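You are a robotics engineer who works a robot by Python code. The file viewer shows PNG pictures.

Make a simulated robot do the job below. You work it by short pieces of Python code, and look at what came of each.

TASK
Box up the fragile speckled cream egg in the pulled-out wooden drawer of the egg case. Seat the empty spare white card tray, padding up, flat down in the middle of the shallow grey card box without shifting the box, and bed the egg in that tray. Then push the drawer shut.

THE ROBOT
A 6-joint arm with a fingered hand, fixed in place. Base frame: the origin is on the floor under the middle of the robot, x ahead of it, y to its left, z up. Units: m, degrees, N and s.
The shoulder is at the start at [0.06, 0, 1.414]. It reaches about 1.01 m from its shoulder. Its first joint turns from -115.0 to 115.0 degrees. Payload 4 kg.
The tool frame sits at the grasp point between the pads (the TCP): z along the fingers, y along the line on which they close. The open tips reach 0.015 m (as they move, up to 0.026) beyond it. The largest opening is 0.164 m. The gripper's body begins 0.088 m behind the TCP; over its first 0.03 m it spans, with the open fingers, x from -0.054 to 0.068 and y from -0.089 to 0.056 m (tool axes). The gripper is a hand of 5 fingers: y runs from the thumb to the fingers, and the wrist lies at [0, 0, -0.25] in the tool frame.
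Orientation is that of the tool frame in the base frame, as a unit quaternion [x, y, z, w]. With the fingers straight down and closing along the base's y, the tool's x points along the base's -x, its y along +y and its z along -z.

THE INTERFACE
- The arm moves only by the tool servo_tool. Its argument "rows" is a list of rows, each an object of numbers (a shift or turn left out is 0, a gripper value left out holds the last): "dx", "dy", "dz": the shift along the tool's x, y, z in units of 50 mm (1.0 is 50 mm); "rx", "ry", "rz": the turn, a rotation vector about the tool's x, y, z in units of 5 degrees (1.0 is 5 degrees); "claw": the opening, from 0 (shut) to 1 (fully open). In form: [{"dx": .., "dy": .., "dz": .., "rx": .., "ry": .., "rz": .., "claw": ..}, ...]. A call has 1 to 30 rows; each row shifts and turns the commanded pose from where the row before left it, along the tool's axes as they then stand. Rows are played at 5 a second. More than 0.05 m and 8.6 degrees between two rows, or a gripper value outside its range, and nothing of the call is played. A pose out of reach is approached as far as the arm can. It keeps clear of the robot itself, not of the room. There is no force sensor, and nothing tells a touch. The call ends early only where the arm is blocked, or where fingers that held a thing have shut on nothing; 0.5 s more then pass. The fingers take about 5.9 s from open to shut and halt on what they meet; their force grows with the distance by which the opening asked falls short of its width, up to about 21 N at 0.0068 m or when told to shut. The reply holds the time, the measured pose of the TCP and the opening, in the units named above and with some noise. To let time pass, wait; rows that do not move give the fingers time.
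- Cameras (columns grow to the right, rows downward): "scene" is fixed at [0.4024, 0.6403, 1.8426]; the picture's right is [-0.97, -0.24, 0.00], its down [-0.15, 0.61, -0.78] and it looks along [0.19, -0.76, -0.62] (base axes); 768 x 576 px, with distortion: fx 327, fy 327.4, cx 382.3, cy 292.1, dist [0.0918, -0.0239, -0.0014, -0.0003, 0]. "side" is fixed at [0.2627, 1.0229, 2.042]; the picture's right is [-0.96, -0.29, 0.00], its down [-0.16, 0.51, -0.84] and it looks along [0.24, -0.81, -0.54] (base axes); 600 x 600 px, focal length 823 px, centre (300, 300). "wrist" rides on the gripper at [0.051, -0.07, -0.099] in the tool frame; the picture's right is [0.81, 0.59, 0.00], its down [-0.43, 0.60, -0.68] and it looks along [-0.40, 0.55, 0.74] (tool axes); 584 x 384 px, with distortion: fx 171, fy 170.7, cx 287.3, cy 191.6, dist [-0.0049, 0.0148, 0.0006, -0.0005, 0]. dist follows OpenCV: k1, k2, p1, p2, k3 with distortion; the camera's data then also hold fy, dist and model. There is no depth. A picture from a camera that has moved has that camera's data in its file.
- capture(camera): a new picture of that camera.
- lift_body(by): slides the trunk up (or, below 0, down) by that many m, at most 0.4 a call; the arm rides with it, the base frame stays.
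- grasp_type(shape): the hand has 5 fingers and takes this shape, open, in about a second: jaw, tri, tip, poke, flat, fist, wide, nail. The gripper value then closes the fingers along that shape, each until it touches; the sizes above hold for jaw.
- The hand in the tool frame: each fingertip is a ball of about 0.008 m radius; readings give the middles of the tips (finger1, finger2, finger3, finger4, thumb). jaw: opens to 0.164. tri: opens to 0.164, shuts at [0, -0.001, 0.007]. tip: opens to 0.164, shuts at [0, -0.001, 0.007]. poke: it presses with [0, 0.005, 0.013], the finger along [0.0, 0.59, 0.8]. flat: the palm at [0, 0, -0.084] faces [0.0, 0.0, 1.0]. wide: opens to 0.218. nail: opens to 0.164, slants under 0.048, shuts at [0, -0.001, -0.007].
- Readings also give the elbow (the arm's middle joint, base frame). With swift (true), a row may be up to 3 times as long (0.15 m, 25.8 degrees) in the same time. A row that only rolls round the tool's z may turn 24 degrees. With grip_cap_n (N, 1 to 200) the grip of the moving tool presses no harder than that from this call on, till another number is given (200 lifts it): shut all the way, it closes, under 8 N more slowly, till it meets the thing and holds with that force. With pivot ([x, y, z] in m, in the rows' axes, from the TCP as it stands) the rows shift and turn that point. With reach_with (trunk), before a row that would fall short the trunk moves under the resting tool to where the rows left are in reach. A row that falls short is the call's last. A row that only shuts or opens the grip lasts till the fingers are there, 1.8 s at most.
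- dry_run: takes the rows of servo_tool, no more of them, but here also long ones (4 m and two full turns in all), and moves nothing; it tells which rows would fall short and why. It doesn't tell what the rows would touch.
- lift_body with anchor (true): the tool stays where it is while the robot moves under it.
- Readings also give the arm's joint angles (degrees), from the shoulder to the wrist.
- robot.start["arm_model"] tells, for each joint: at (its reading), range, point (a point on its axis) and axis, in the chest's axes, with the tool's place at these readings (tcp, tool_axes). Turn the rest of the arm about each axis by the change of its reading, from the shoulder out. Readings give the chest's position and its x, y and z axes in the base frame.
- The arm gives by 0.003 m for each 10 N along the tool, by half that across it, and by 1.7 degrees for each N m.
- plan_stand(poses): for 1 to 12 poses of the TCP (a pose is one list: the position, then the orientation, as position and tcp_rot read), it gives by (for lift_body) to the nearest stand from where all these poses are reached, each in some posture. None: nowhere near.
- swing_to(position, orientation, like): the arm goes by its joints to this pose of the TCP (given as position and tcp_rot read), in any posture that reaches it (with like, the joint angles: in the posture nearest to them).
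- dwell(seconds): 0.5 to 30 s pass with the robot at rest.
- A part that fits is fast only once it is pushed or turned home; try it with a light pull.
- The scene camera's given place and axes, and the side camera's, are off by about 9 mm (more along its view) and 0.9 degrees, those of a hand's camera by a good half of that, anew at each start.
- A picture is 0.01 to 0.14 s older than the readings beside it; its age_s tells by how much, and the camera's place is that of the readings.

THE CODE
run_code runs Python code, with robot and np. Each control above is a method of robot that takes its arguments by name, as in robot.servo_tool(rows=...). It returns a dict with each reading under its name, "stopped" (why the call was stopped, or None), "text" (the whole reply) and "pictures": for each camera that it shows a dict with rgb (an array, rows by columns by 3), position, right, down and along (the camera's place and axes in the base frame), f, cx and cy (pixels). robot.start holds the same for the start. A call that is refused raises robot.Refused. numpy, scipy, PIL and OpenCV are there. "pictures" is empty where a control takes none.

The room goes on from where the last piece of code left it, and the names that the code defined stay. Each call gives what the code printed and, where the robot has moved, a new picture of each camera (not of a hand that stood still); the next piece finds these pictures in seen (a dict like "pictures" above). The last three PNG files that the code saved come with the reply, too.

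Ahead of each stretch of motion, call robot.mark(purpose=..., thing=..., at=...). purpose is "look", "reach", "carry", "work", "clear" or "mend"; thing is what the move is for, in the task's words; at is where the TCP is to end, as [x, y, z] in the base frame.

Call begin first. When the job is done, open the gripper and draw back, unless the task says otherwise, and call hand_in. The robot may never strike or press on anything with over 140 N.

Request:
begin()

```text
The code runs in /workdir/runs/start0.
time: 0.0
position: [0.4988, -0.2321, 1.4749]
tcp_rot: [0.0, 1.0, 0.0, -0.001]
opening: 0.164
shape: jaw
fingertips: [[0.0845, -0.0281, 0.0073], [0.0527, 0.0728, 0.0063], [-0.0525, 0.0728, 0.0071], [-0.0857, -0.0288, 0.0075], [-0.0007, -0.0901, 0.0067]]
joint angles: [28.0, 8.5, 0.0, 91.5, 0.0, 80.0, -118.0]
elbow: [0.1391, -0.0388, 1.7572]
trunk travel left (down, up): [-0.942, 0.048]
chest position: [0.0022, 0.0, 1.4131]
chest axes: [[1.0, 0.0, -0.001], [0.0, 1.0, -0.0001], [0.001, 0.0001, 1.0]]
at 0 s; pictures: scene, wrist, side
```

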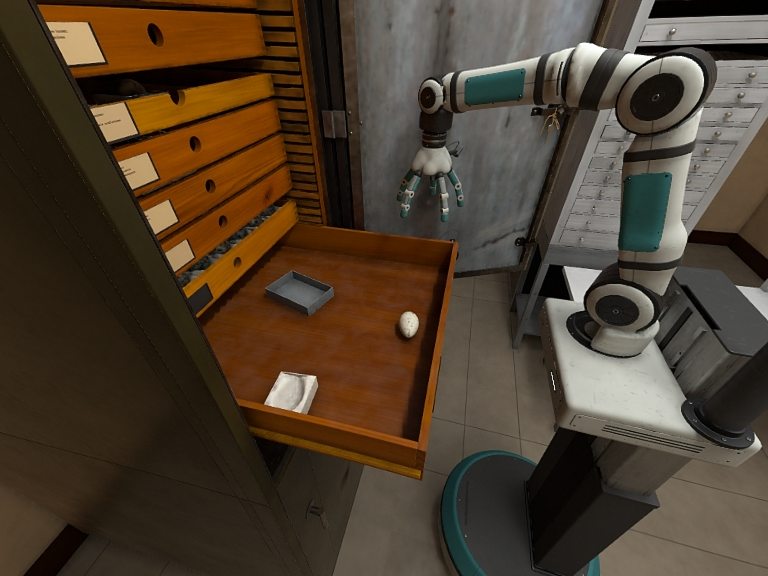

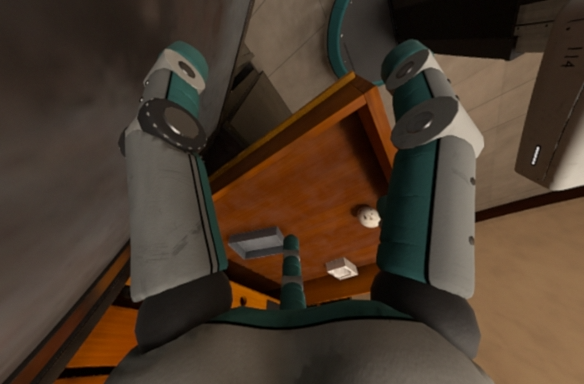

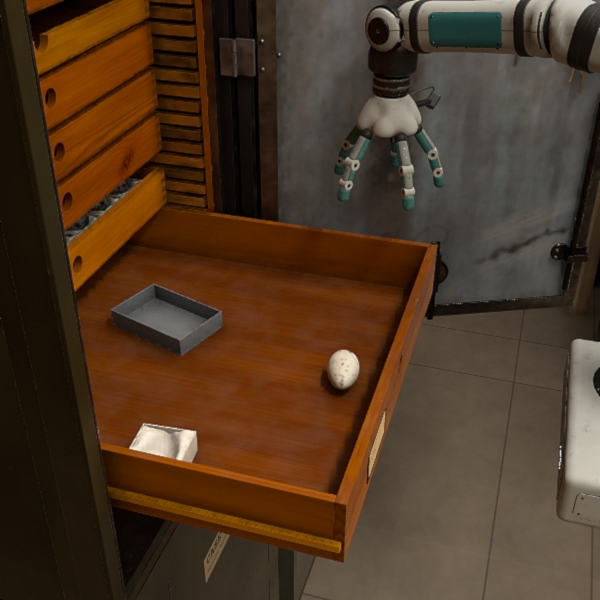

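```python
import cv2, json
from PIL import Image
S=robot.start
print(S.keys())
print(S['text'])
print(S['arm_model'])
for k,p in S['pictures'].items():
    print(k,{a:(b if a!='rgb' else b.shape) for a,b in p.items()})
def crop(p,x0,y0,x1,y1,s,name):
    im=p['rgb'] if isinstance(p,dict) else p
    c=cv2.resize(im[y0:y1,x0:x1],None,fx=s,fy=s,interpolation=cv2.INTER_CUBIC)
    Image.fromarray(c).save(name)
P=S['pictures']
crop(P['scene'],230,220,470,480,4,'a.png')
crop(P['side'],80,230,450,570,3,'b.png')
crop(P['wrist'],200,150,410,320,5,'c.png')
```

```text
dict_keys(['stopped', 'text', 'time', 'position', 'tcp_rot', 'opening', 'shape', 'fingertips', 'joint angles', 'elbow', 'trunk travel left (down, up)', 'chest position', 'chest axes', 'pictures', 'arm_model'])
time: 0.0
position: [0.4988, -0.2321, 1.4749]
tcp_rot: [0.0, 1.0, 0.0, -0.001]
opening: 0.164
shape: jaw
fingertips: [[0.0845, -0.0281, 0.0073], [0.0527, 0.0728, 0.0063], [-0.0525, 0.0728, 0.0071], [-0.0857, -0.0288, 0.0075], [-0.0007, -0.0901, 0.0067]]
joint angles: [28.0, 8.5, 0.0, 91.5, 0.0, 80.0, -118.0]
elbow: [0.1391, -0.0388, 1.7572]
trunk travel left (down, up): [-0.942, 0.048]
chest position: [0.0022, 0.0, 1.4131]
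chest axes: [[1.0, 0.0, -0.001], [0.0, 1.0, -0.0001], [0.001, 0.0001, 1.0]]
{'at': [28.01, 8.47, 0.0, 91.51, -0.01, 80.03, -118.01], 'range': [[-112.0, 112.0], [-18.0, 155.0], [0.0, 0.0], [2.0, 147.0], [-164.0, 164.0], [-81.0, 81.0], [-172.0, 172.0]], 'point': [[0.0587, -0.0002, -0.0996], [0.0586, -0.0002, 0.0004], [0.0723, -0.0075, 0.1051], [0.1382, -0.0427, 0.3436], [0.2566, -0.1058, 0.3597], [0.4956, -0.2329, 0.3123], [0.4957, -0.2329, 0.2423]], 'axis': [[0.001, 0.0001, -1.0], [0.4697, 0.8828, 0.0006], [0.0, 0.0, 0.0], [0.4697, 0.8828, 0.0006], [0.8697, -0.4625, -0.1724], [0.4696, 0.8829, 0.0005], [0.0009, 0.0001, -1.0]], 'slides': [False, False, False, False, False, False, False], 'tcp': [0.4959, -0.2329, 0.0623], 'tool_axes': [[-1.0, 0.0, -0.0009], [0.0, 1.0, 0.0001], [0.0009, 0.0001, -1.0]]}
scene {'position': array([0.4024, 0.6403, 1.8426]), 'right': array([-0.9703, -0.2418,  0.    ]), 'down': array([-0.1511,  0.6063, -0.7807]), 'along': array([ 0.1887, -0.7576, -0.6249]), 'f': 327.0, 'cx': 382.3, 'cy': 292.1, 'fy': 327.4, 'dist': array([ 0.0918, -0.0239, -0.0014, -0.0003,  0.    ]), 'model': 'radial', 'age_s': 0.076, 'rgb': (576, 768, 3)}
wrist {'position': array([ 0.4469, -0.3015,  1.5732]), 'right': array([-8.092e-01,  5.876e-01,  2.000e-04]), 'down': array([0.4326, 0.5953, 0.6771]), 'along': array([ 0.3977,  0.548 , -0.7359]), 'f': 171.0, 'cx': 287.3, 'cy': 191.6, 'fy': 170.7, 'dist': array([-0.0049,  0.0148,  0.0006, -0.0005,  0.    ]), 'model': 'radial', 'age_s': 0.075, 'rgb': (384, 584, 3)}
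side {'position': array([0.2627, 1.0229, 2.042 ]), 'right': array([-0.9573, -0.2891,  0.    ]), 'down': array([-0.1552,  0.5138, -0.8437]), 'along': array([ 0.2439, -0.8077, -0.5368]), 'f': 822.9, 'cx': 300.0, 'cy': 300.0, 'age_s': 0.082, 'rgb': (600, 600, 3)}
at 0 s; pictures: a.png, b.png, c.png
```

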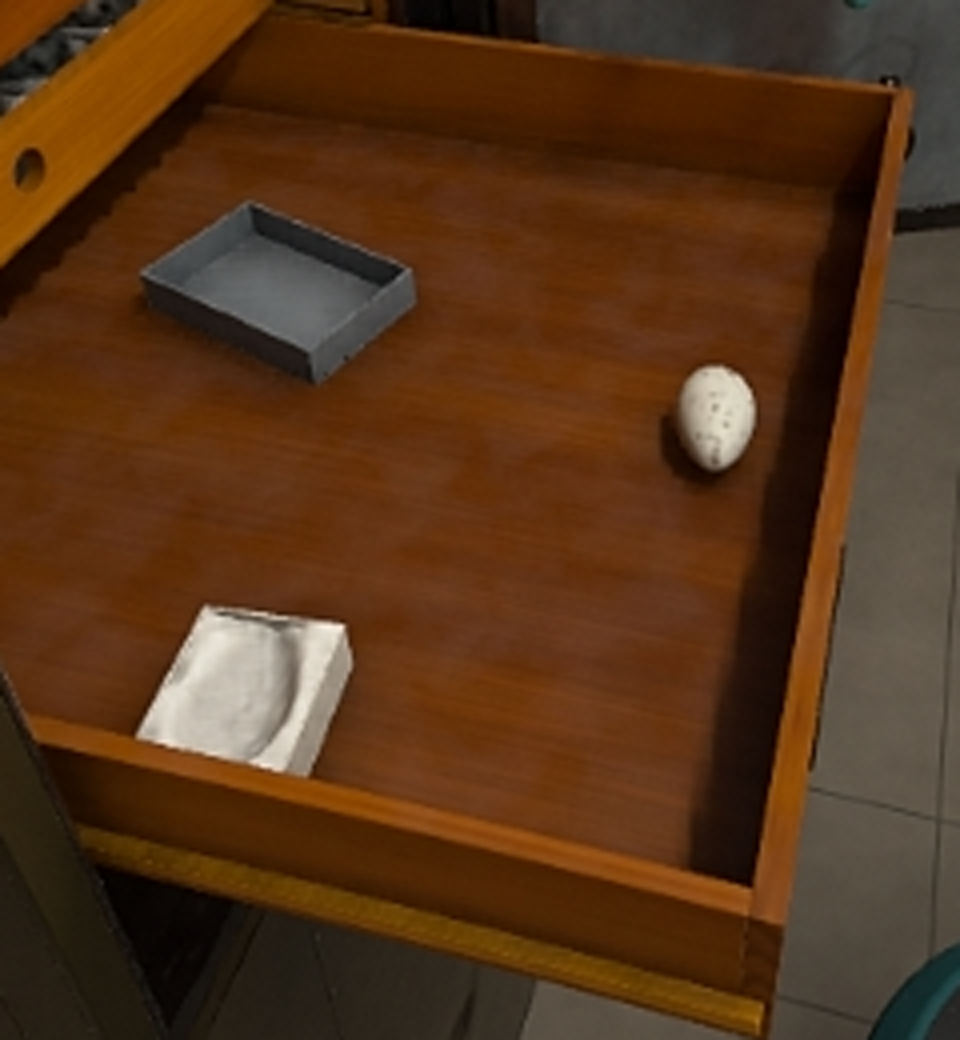

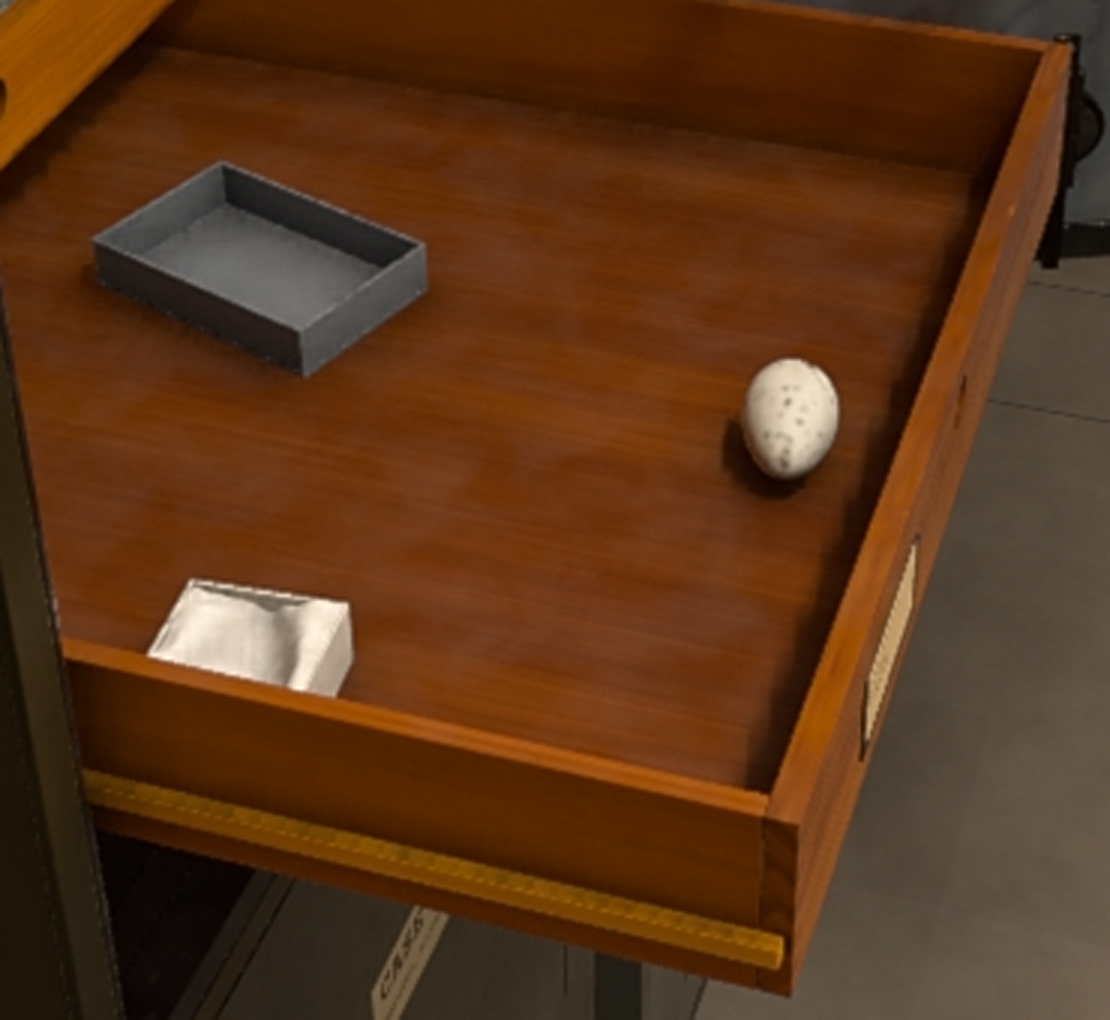

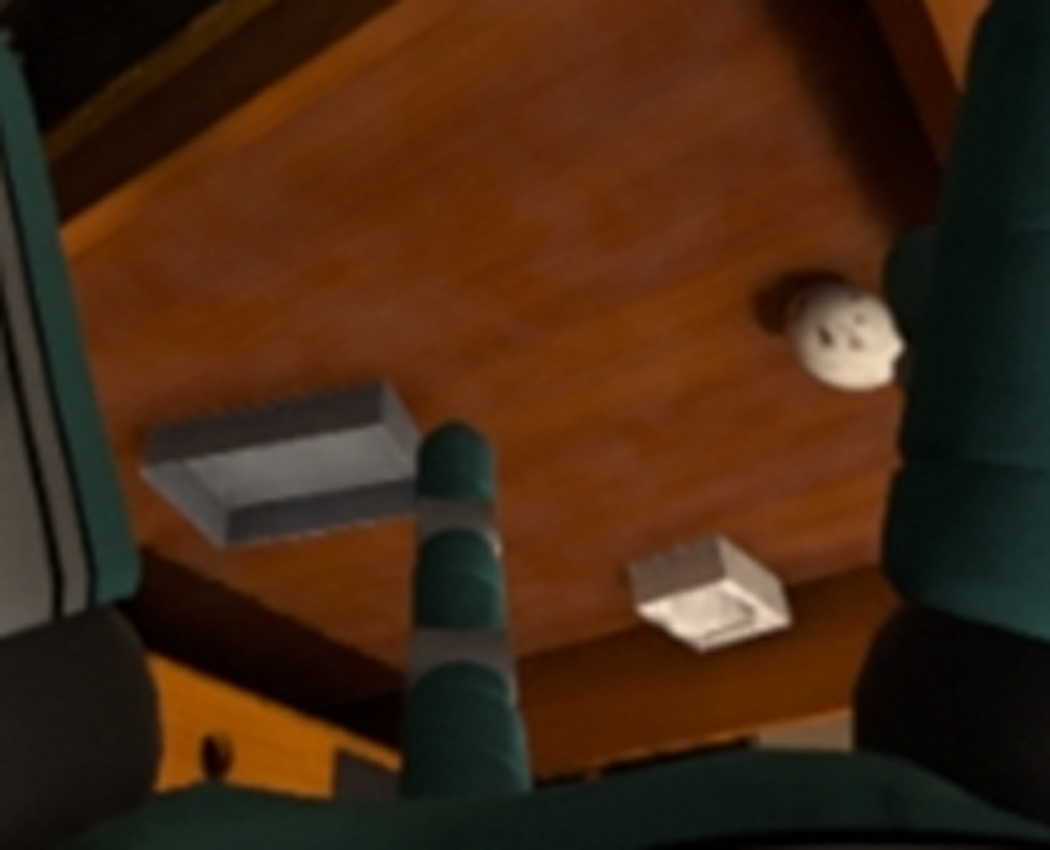

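```python
from scipy.spatial.transform import Rotation as Rot
from scipy.optimize import least_squares
def avgcap(cam,n=6):
    ps=[robot.capture(camera=cam)['pictures'][cam] for i in range(n)]
    p=dict(ps[0]); p['rgb']=np.clip(np.mean([q['rgb'].astype(float) for q in ps],0),0,255).astype(np.uint8)
    for k in ['position','right','down','along']:
        p[k]=np.mean([q[k] for q in ps],0)
    return p
A0={c:avgcap(c) for c in ['scene','side','wrist']}
def Kd(p):
    K=np.array([[p['f'],0,p['cx']],[0,p.get('fy',p['f']),p['cy']],[0,0,1.]])
    d=np.array(p.get('dist',np.zeros(5)),float)
    return K,d
def Rc(p):
    R=np.array([p['right'],p['down'],p['along']],float)
    u,s,vt=np.linalg.svd(R); return u@vt
def proj(p,X):
    X=np.atleast_2d(np.array(X,float)); K,d=Kd(p)
    Xc=(X-p['position'])@Rc(p).T
    return cv2.projectPoints(Xc,np.zeros(3),np.zeros(3),K,d)[0][:,0]
def ray(p,uv):
    K,d=Kd(p)
    n=cv2.undistortPointsIter(np.array(uv,float).reshape(1,1,2),K,d,None,None,(3,100,1e-9))[0,0]
    r=Rc(p).T@np.array([n[0],n[1],1]); return r/np.linalg.norm(r)
def onz(p,uv,z):
    r=ray(p,uv); return p['position']+r*(z-p['position'][2])/r[2]
def tri(obs):
    A=np.zeros((3,3));b=np.zeros(3)
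    for p,uv in obs:
        r=ray(p,uv);M=np.eye(3)-np.outer(r,r);A+=M;b+=M@p['position']
    X=np.linalg.solve(A,b)
    return X,[np.round(proj(p,X)[0]-uv,1) for p,uv in obs]
def gcrop(p,x0,y0,x1,y1,s,name=None,step=10,pts=None,gamma=1.0,lines=None):
    im=p['rgb'] if isinstance(p,dict) else p
    c=cv2.resize(im[y0:y1,x0:x1],None,fx=s,fy=s,interpolation=cv2.INTER_CUBIC)
    if gamma!=1: c=(255*(c/255.)**gamma).astype(np.uint8)
    c=np.ascontiguousarray(c)
    f=lambda u,v:(int(round((u-x0+.5)*s-.5)),int(round((v-y0+.5)*s-.5)))
    if step:
        for x in range((x0+step-1)//step*step,x1,step):
            X=f(x,0)[0];cv2.line(c,(X,0),(X,8),(0,255,255),1);cv2.putText(c,str(x),(X-12,22),0,0.4,(0,255,255),1)
        for y in range((y0+step-1)//step*step,y1,step):
            Y=f(0,y)[1];cv2.line(c,(0,Y),(8,Y),(0,255,255),1);cv2.putText(c,str(y),(10,Y+4),0,0.4,(0,255,255),1)
        for x in range((x0+step-1)//step*step,x1,step):
            for y in range((y0+step-1)//step*step,y1,step):
                cv2.circle(c,f(x,y),1,(0,255,255),-1)
    if pts is not None:
        for u,v in pts: cv2.drawMarker(c,f(u,v),(255,0,0),cv2.MARKER_CROSS,9,1)
    if lines is not None:
        for L in lines:
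            for a,b in zip(L[:-1],L[1:]): cv2.line(c,f(*a),f(*b),(0,255,0),1,cv2.LINE_AA)
    if name: Image.fromarray(c).save(name)
    return c
def tips(r):
    return Rot.from_quat(r['tcp_rot']).apply(np.array(r['fingertips']))+r['position']
T0=tips(S);print(T0)
gcrop(A0['scene'],380,130,480,230,9,'a.png',pts=proj(A0['scene'],T0),gamma=.7)
gcrop(A0['side'],320,100,460,220,7,'b.png',pts=proj(A0['side'],T0),gamma=.7)
gcrop(A0['wrist'],100,0,500,384,2,'c.png',pts=proj(A0['wrist'],T0),step=50,gamma=.7)
```

```text
[[ 0.41428557 -0.2602      1.46776901]
 [ 0.44608751 -0.1593      1.46870541]
 [ 0.5512857  -0.1593      1.46769501]
 [ 0.58448483 -0.2609      1.46722862]
 [ 0.4994866  -0.3222      1.46819861]]
at 0 s; pictures: a.png, b.png, c.png
```

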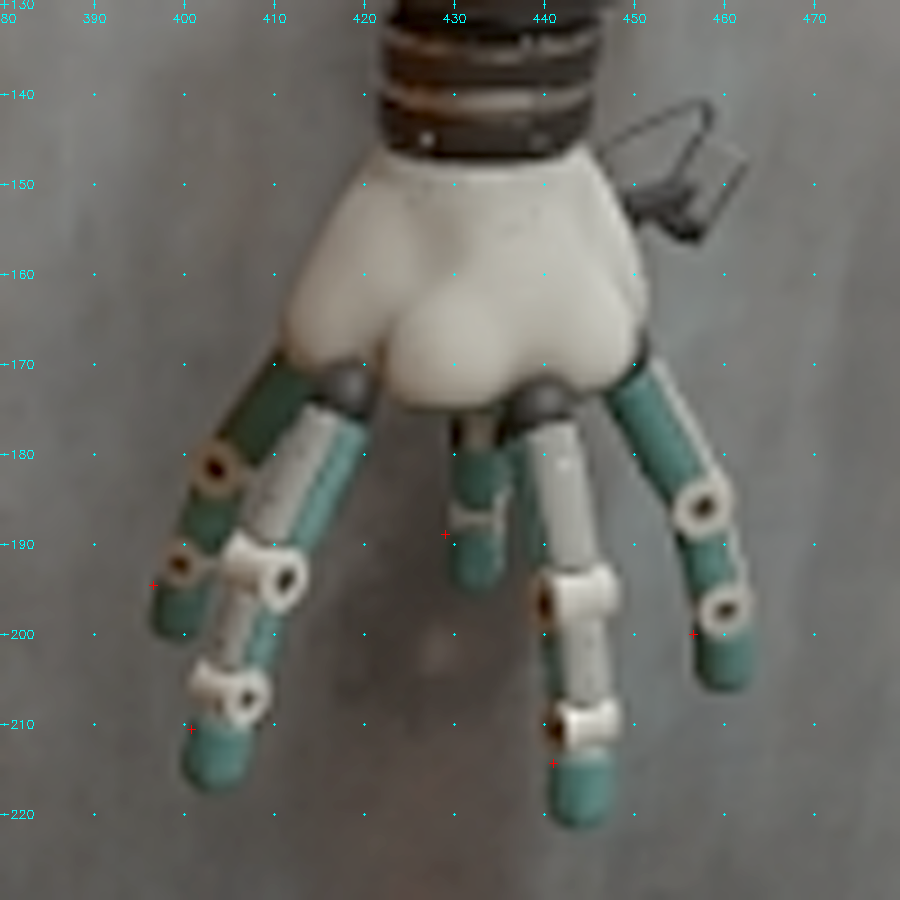

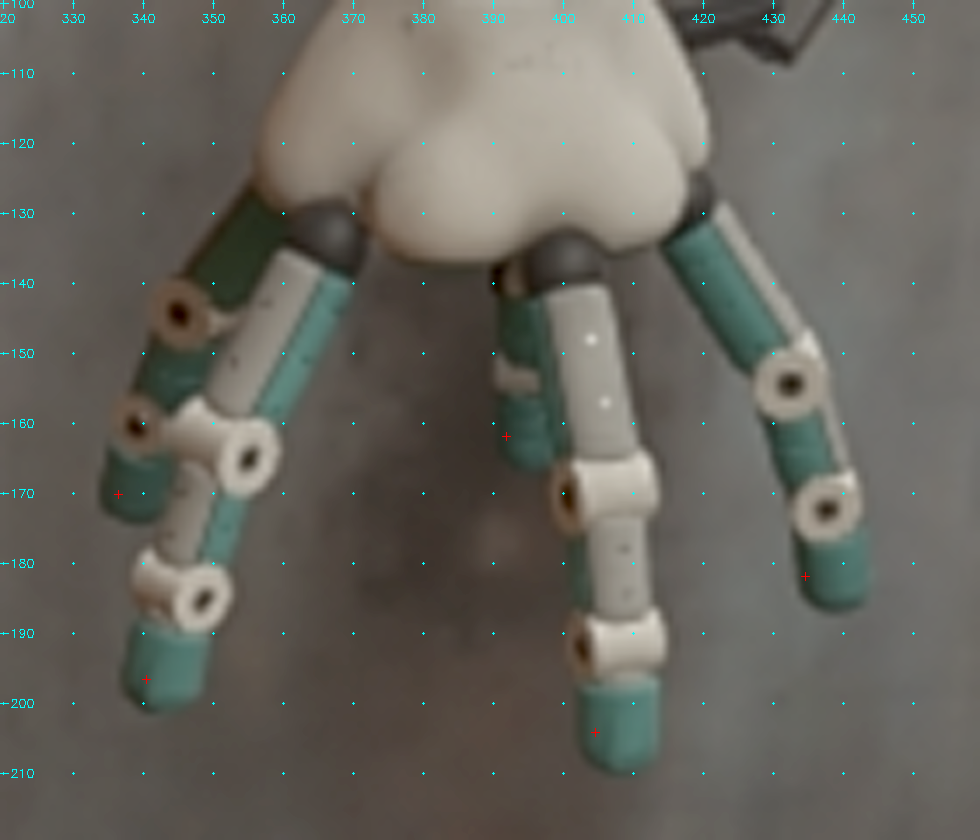

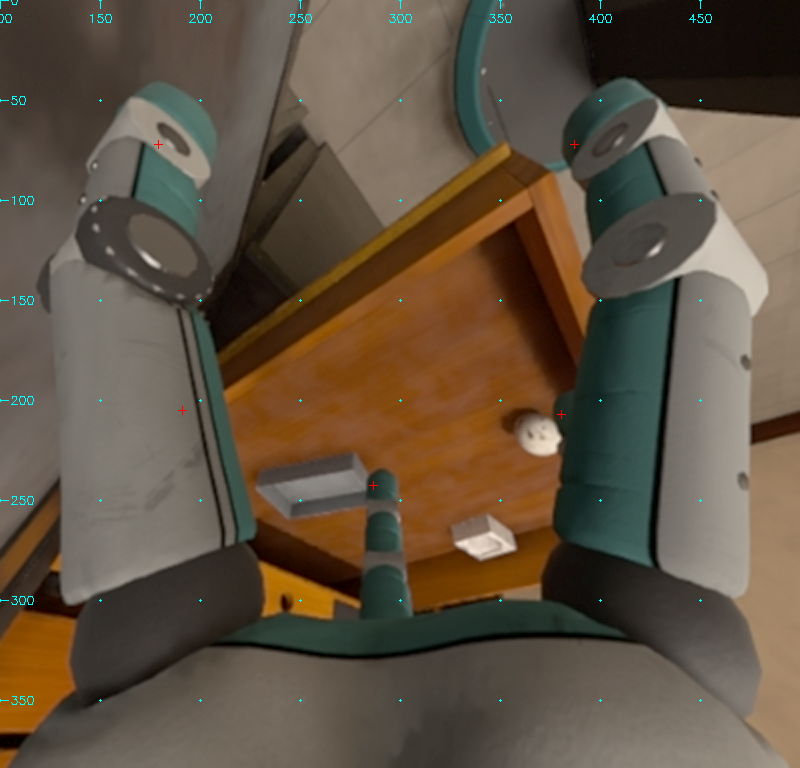

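```python
gcrop(A0['scene'],255,260,345,325,12,'a.png',gamma=.7)
gcrop(A0['side'],100,275,235,365,8,'b.png',gamma=.7)
gcrop(A0['wrist'],218,195,388,290,7,'c.png',gamma=.7)
```

```text
at 0 s; pictures: a.png, b.png, c.png
```

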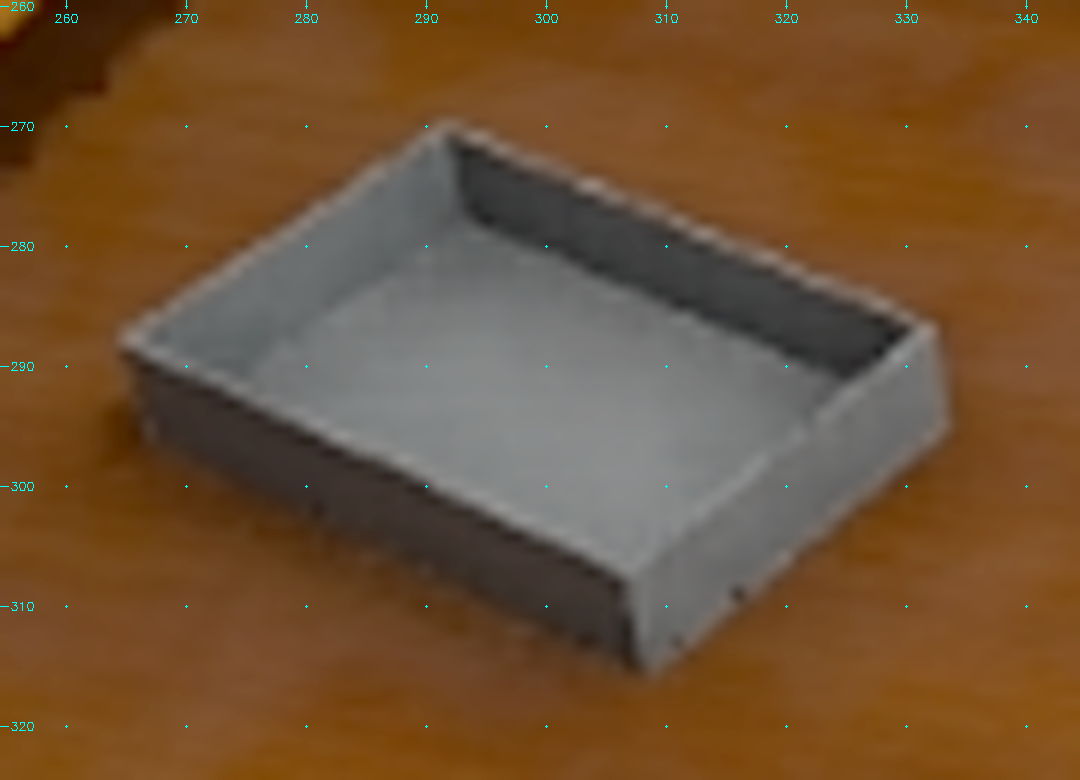

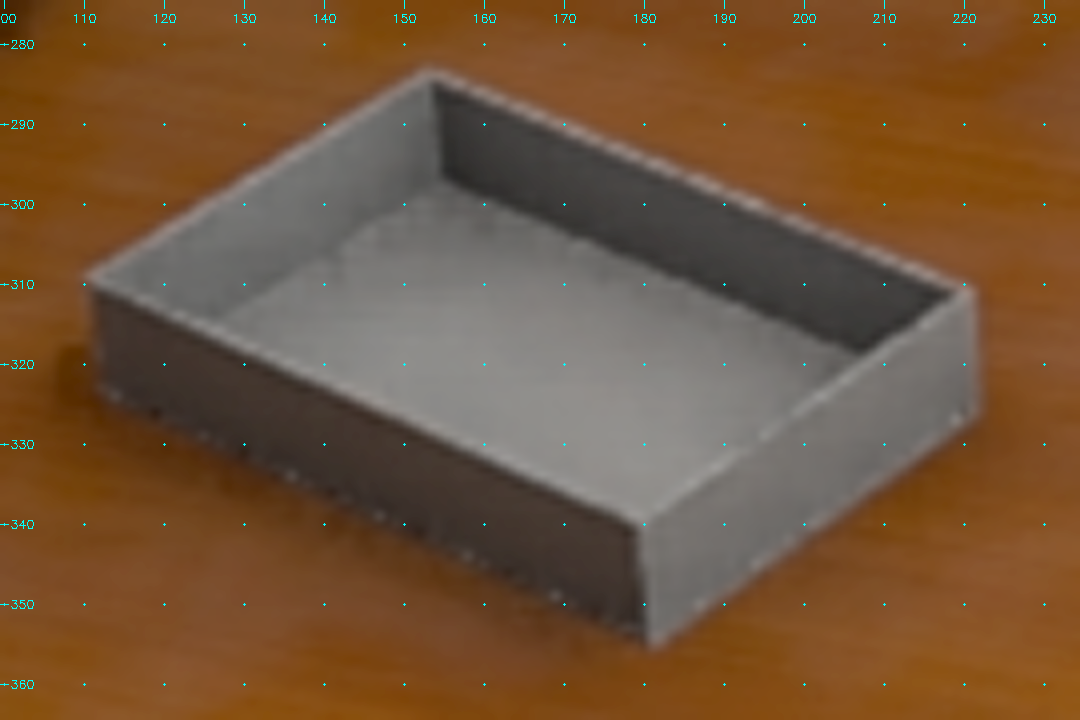

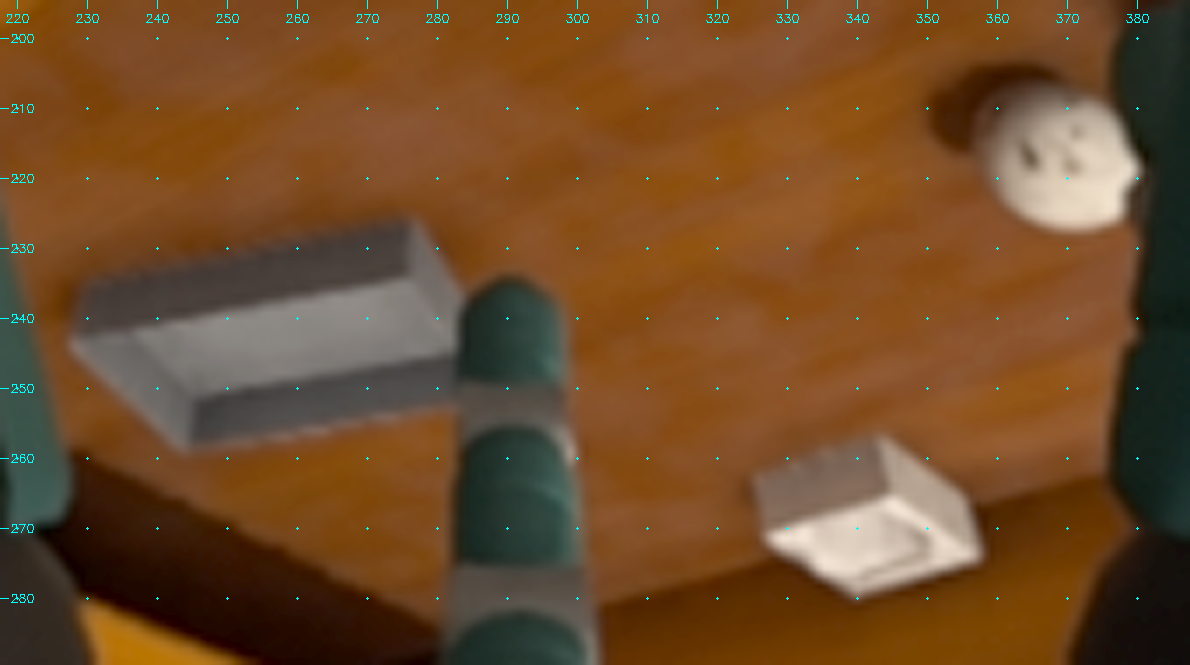

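```python
a=gcrop(A0['scene'],255,360,330,425,9);b=gcrop(A0['scene'],385,295,435,360,9)
Image.fromarray(np.hstack([a,b])).save('a.png')
a=gcrop(A0['side'],120,410,205,475,9);b=gcrop(A0['side'],318,338,368,403,9)
Image.fromarray(np.hstack([a,b])).save('b.png')
gcrop(A0['wrist'],315,248,370,290,18,'c.png')
```

```text
at 0 s; pictures: a.png, b.png, c.png
```

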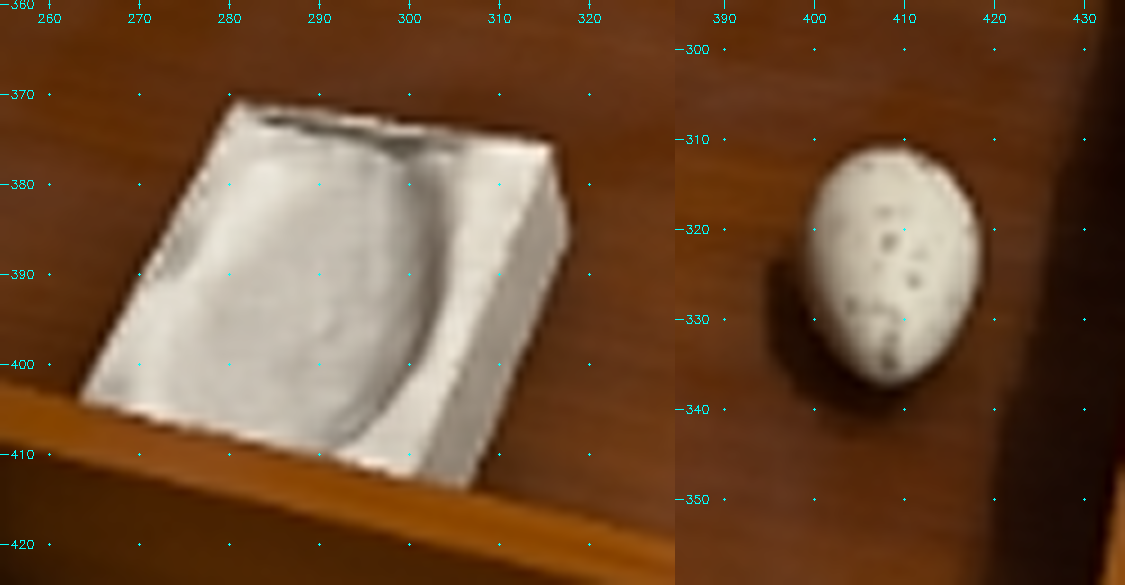

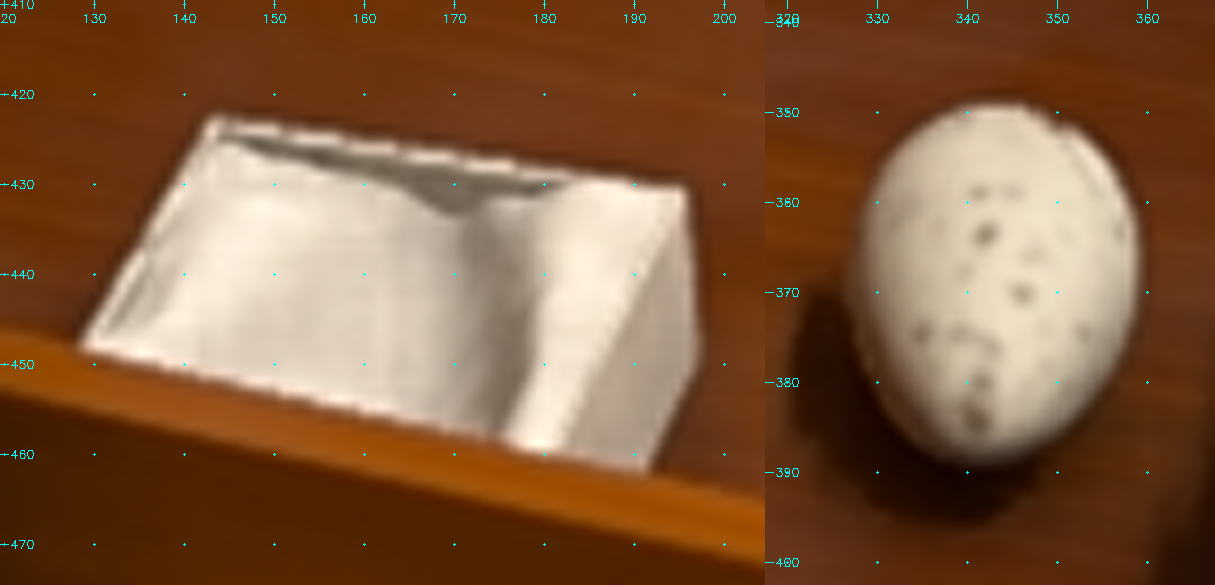

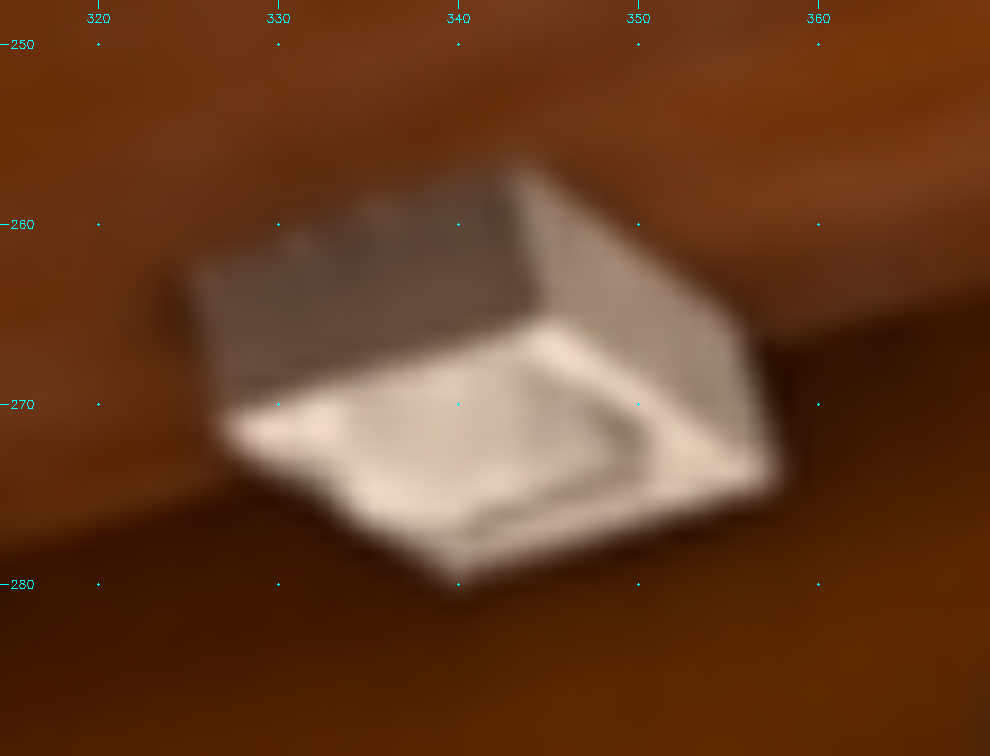

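```python
a=gcrop(A0['scene'],425,228,475,288,10,gamma=.6);b=gcrop(A0['scene'],390,425,440,485,10,gamma=.6)
Image.fromarray(np.hstack([a,b])).save('a.png')
a=gcrop(A0['side'],395,230,455,320,9,gamma=.6);b=gcrop(A0['side'],310,480,370,570,9,gamma=.6)
Image.fromarray(np.hstack([a,b])).save('b.png')
gcrop(A0['wrist'],320,60,400,130,12,'c.png',gamma=.6)
```

```text
at 0 s; pictures: a.png, b.png, c.png
```

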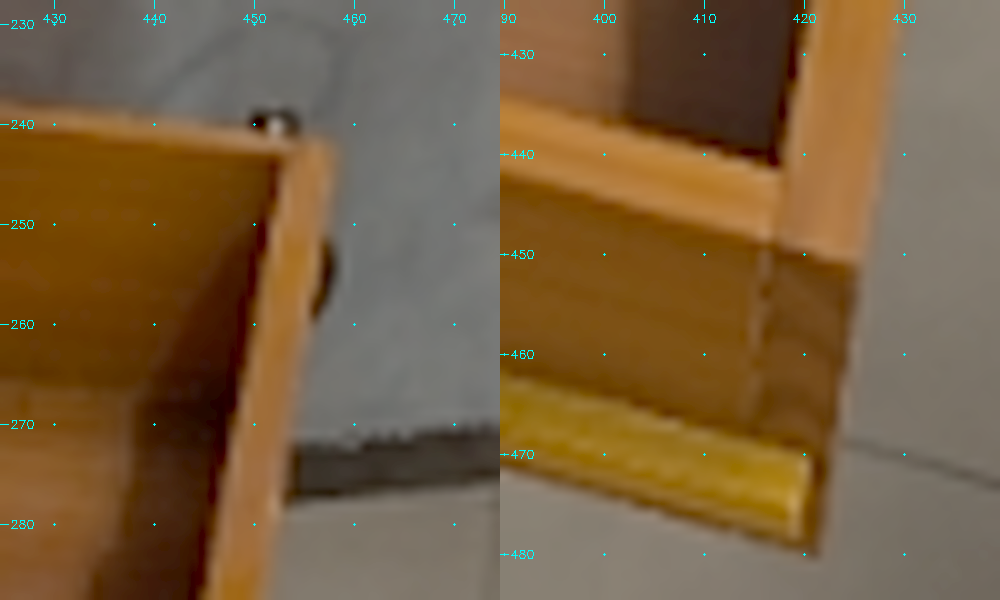

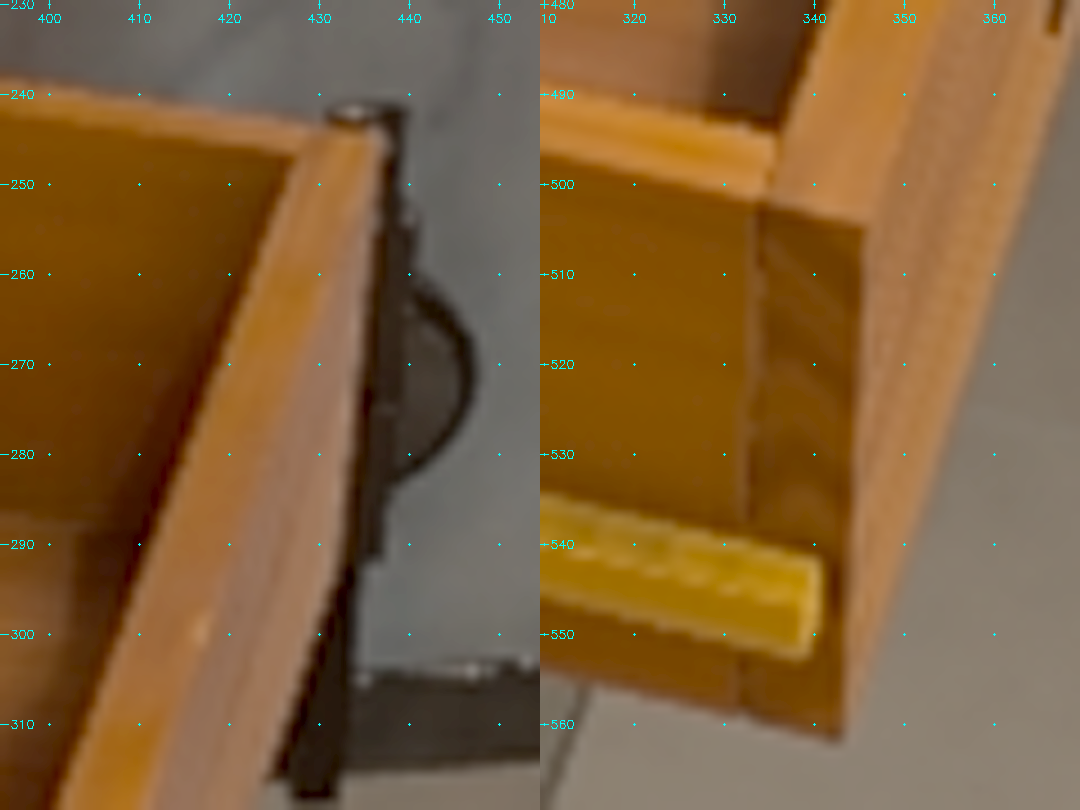

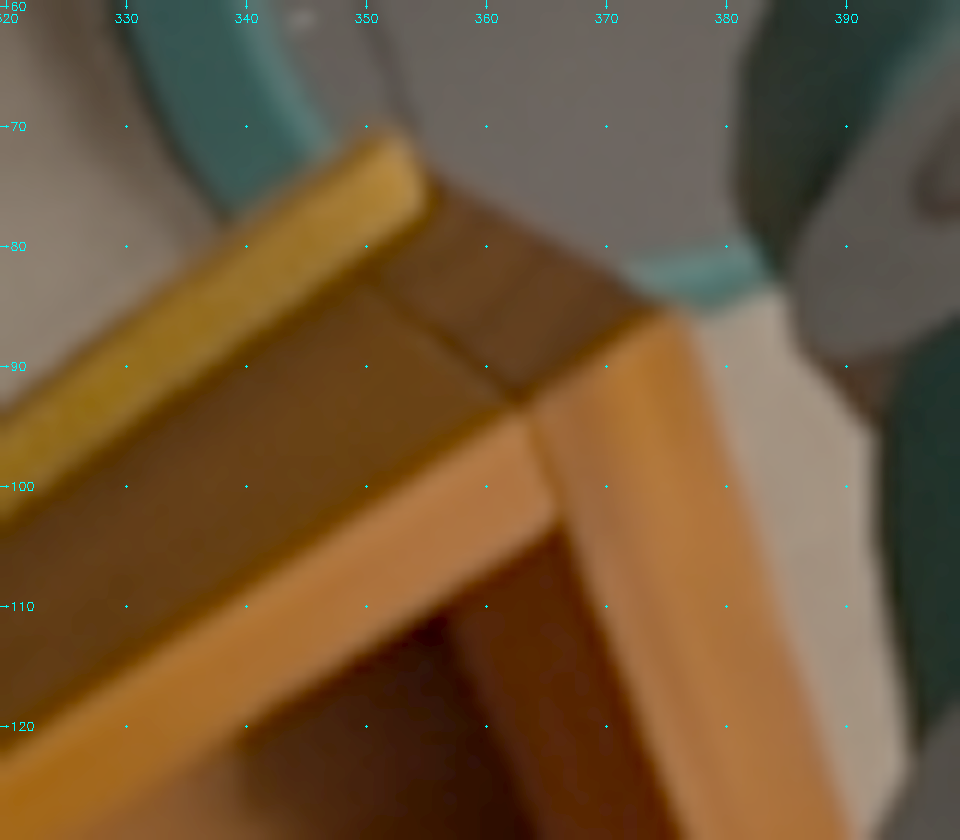

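```python
def corr(p,c):
    q=dict(p);R=Rc(p)
    q['position']=np.array(p['position'])+R.T@c[:3]
    R2=(R.T@Rot.from_rotvec(c[3:]).as_matrix()).T
    q['right'],q['down'],q['along']=R2
    return q
def rect(b,zf):
    cx,cy,yaw,a,bb,h=b
    R=Rot.from_euler('z',yaw).as_matrix();o={}
    for n,(sx,sy) in dict(A=(1,-1),B=(-1,-1),C=(-1,1),D=(1,1)).items():
        v=R@np.array([sx*a/2,sy*bb/2,0])+[cx,cy,zf]
        o[n+'b']=v;o[n]=v+[0,0,h]
    return o
OBS=[] # (camname, pic, key, uv, sigma)
def add(cam,pic,pref,d,s=.5):
    for k,uv in d.items(): OBS.append((cam,pic,pref+k,np.array(uv,float),s))
add('scene',A0['scene'],'box',dict(A=(291.5,269.3),B=(332.7,286.3),C=(306.7,308.2),D=(264.2,288.0),Bb=(333.8,295.3),Cb=(308.5,316.0),Db=(266.8,295.8)))
add('side',A0['side'],'box',dict(A=(153.2,282.6),B=(221.5,310.3),C=(179.6,340.2),D=(109.8,309.6),Bb=(222.3,326.2),Cb=(181,355.5),Db=(112,323.7)))
add('wrist',A0['wrist'],'box',dict(A=(227.6,243.3),B=(276.3,234.2),D=(244.2,259.3),Bb=(276.6,225.3),Ab=(229.3,235.3)))
add('scene',A0['scene'],'tray',dict(A=(280.3,370.5),B=(316,375.5),Bb=(318,386)))
add('side',A0['side'],'tray',dict(A=(142.7,422.3),B=(195.8,430.3),Bb=(197.3,449)))
add('wrist',A0['wrist'],'tray',dict(A=(326.5,271.3),B=(345,265),C=(358.2,274.6),D=(340,280),Ab=(325,262.5),Bb=(343.2,256.2),Cb=(355.5,265.3)))
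add('scene',A0['scene'],'',dict(egg=(408.5,324),dfo=(458,242.2),dfi=(452.8,243.5),dno=(425.5,451.2),dni=(417.7,441.6),dnb=(421.5,480.3)),.6)
add('side',A0['side'],'',dict(egg=(343,369),dfo=(437,244),dfi=(427.5,247),dno=(345.7,504.7),dni=(336,494.3),dnb=(343.2,562)),.6)
add('wrist',A0['wrist'],'',dict(egg=(369.3,217),dfo=(376,84.5),dfi=(366.5,103)),.6)
KN={f't0_{i}':T0[i] for i in range(5)}
add('scene',A0['scene'],'t0_',{'0':(460,203.3),'1':(444.2,218.2),'2':(403.5,214.3),'3':(399.3,197.7),'4':(432.7,192.4)},.7)
add('side',A0['side'],'t0_',{'0':(438.8,182),'1':(408.2,204.7),'2':(342.7,196.3),'3':(338.7,169.7),'4':(395,162.3)},1.)
add('wrist',A0['wrist'],'t0_',{'2':(290.6,242)},1.5)
PAR=dict(scene=np.zeros(6),side=np.zeros(6),wrist=np.zeros(6),zf=np.array([1.27]),box=np.array([.75,0,-.4,.12,.09,.025]),tray=np.array([.65,.25,0,.06,.08,.03]),egg=np.array([.47,.04,1.29]),
  dr=np.array([.39,.05,0,.6,1.35,.015,.012,1.26]))
def model(P):
    o=dict(KN)
    for n in P:
        if n.startswith('box') or n.startswith('tray'):
            for k,v in rect(P[n],P['zf'][0]).items(): o[n+k]=v
        if n.startswith('pt'): o[n]=P[n]
    o['egg']=P['egg']
    x,y,yaw,w,zt,tf,ts,zb=P['dr'];R=Rot.from_euler('z',yaw).as_matrix();c=np.array([x,y,0])
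    o['dfo']=c+R@[0,-w/2,zt];o['dno']=c+R@[0,w/2,zt];o['dfi']=c+R@[tf,-w/2+ts,zt];o['dni']=c+R@[tf,w/2-ts,zt];o['dnb']=c+R@[0,w/2,zb]
    return o
EXTRA=[]
def fit(verbose=True):
    global PAR
    ks=list(PAR);ns=[len(PAR[k]) for k in ks]
    un=lambda x:dict(zip(ks,np.split(x,np.cumsum(ns)[:-1])))
    def res(x):
        P=un(x);M=model(P);r=[];cache={}
        for cam,pic,k,uv,s in OBS:
            if id(pic) not in cache: cache[id(pic)]=corr(pic,P[cam])
            r+=list((proj(cache[id(pic)],M[k])[0]-uv)/s)
        for cam,sp,sr in [('scene',.006,.55),('side',.006,.55),('wrist',.003,.35)]:
            r+=list(P[cam][:3]/(sp*np.array([1,1,1.5])))+list(P[cam][3:]/np.radians(sr))
        for e in EXTRA: r+=list(e(P,M))
        return np.array(r)
    s=least_squares(res,np.concatenate([PAR[k] for k in ks]),x_scale=.01,loss='soft_l1',f_scale=2)
    PAR=un(s.x);sd=un(np.sqrt(np.diag(np.linalg.pinv(s.jac.T@s.jac))))
    for k in ks: print(k,np.round(PAR[k],4),'+-',np.round(sd[k],4))
    print('cost',s.cost,len(s.fun))
    for i,o in enumerate(OBS):
        e=s.fun[2*i:2*i+2]
        if np.abs(e).max()>1.8: print(o[0],o[2],np.round(e*o[4],1))
np.set_printoptions(suppress=True,linewidth=160,precision=4)
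fit()
```

```text
scene [ 0.0005 -0.009  -0.0008  0.0005 -0.0088 -0.0042] +- [0.003  0.0034 0.0045 0.0037 0.0032 0.0035]
side [-0.002   0.      0.0083  0.     -0.0008 -0.0058] +- [0.004  0.0034 0.0068 0.0026 0.0029 0.0034]
wrist [-0.0043  0.0008  0.0015 -0.0015 -0.0005  0.0034] +- [0.0017 0.0016 0.0016 0.0038 0.0039 0.0034]
zf [1.2856] +- [0.0019]
box [ 0.793   0.0223 -0.3117  0.1491  0.0999  0.0289] +- [0.002  0.0021 0.0052 0.0011 0.0008 0.0006]
tray [0.6646 0.3298 0.0747 0.0737 0.099  0.0322] +- [0.0022 0.0034 0.011  0.0008 0.0031 0.0008]
egg [0.4838 0.0812 1.3088] +- [0.0014 0.0024 0.0018]
dr [ 0.4012  0.0884 -0.0017  0.6153  1.3723  0.0136  0.0113  1.28  ] +- [0.0013 0.0019 0.0032 0.0033 0.0013 0.0005 0.0006 0.0021]
cost 14.867176550166558 134
at 0 s; pictures: none, as the robot has not moved
```

```python
def C(p,cam): return corr(p,PAR[cam])
def ortho(p,x0,x1,y0,y1,z,res=0.00025,step=.01,gamma=1.,polys=()):
    # picture: up=+x, left=+y
    xs=np.arange(x1,x0,-res);ys=np.arange(y1,y0,-res)
    X,Y=np.meshgrid(xs,ys,indexing='ij')
    Pn=np.stack([X.ravel(),Y.ravel(),np.full(X.size,z)],1)
    uv=fproj(p,Pn).reshape(len(xs),len(ys),2).astype(np.float32)
    c=cv2.remap(p['rgb'],uv[...,0],uv[...,1],cv2.INTER_CUBIC)
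    c=np.ascontiguousarray((255*(c/255.)**gamma).astype(np.uint8))
    f=lambda x,y:(int(round((y1-y)/res)),int(round((x1-x)/res)))
    for x in np.arange(np.ceil(x0/step)*step,x1,step):
        cv2.putText(c,'%.2f'%x,(0,f(x,0)[1]+4),0,.35,(0,255,255),1)
        for y in np.arange(np.ceil(y0/step)*step,y1,step): cv2.circle(c,f(x,y),1,(0,255,255),-1)
    for y in np.arange(np.ceil(y0/step)*step,y1,step): cv2.putText(c,'%.2f'%y,(f(0,y)[0]-12,10),0,.35,(0,255,255),1)
    for L in polys:
        for a,b in zip(L[:-1],L[1:]): cv2.line(c,f(*a[:2]),f(*b[:2]),(0,255,0),1,cv2.LINE_AA)
    return c
def fproj(p,X):
    K,d=Kd(p);Xc=(np.atleast_2d(np.array(X,float))-p['position'])@Rc(p).T
    x=Xc[:,0]/Xc[:,2];y=Xc[:,1]/Xc[:,2];r2=x*x+y*y;k=1+d[0]*r2+d[1]*r2*r2+d[4]*r2**3
    xd=x*k+2*d[2]*x*y+d[3]*(r2+2*x*x);yd=y*k+d[2]*(r2+2*y*y)+2*d[3]*x*y
    return np.stack([K[0,0]*xd+K[0,2],K[1,1]*yd+K[1,2]],1)
proj=fproj
zf=PAR['zf'][0]
ims=[ortho(C(A0[c],c),.60,.73,.26,.41,zf+.032,res=.0003) for c in ['scene','side','wrist']]
Image.fromarray(np.hstack(ims)).save('a.png')
ims=[ortho(C(A0[c],c),.38,1.0,-.25,.45,zf,res=.001,step=.05,gamma=.7) for c in ['scene','wrist']]
Image.fromarray(np.hstack(ims)).save('b.png')
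a=gcrop(A0['scene'],130,60,340,330,3,step=20,gamma=.7);b=gcrop(A0['side'],20,30,230,300,3,step=20,gamma=.7)
Image.fromarray(np.hstack([a,b])).save('c.png')
```

```text
at 0 s; pictures: a.png, b.png, c.png
```

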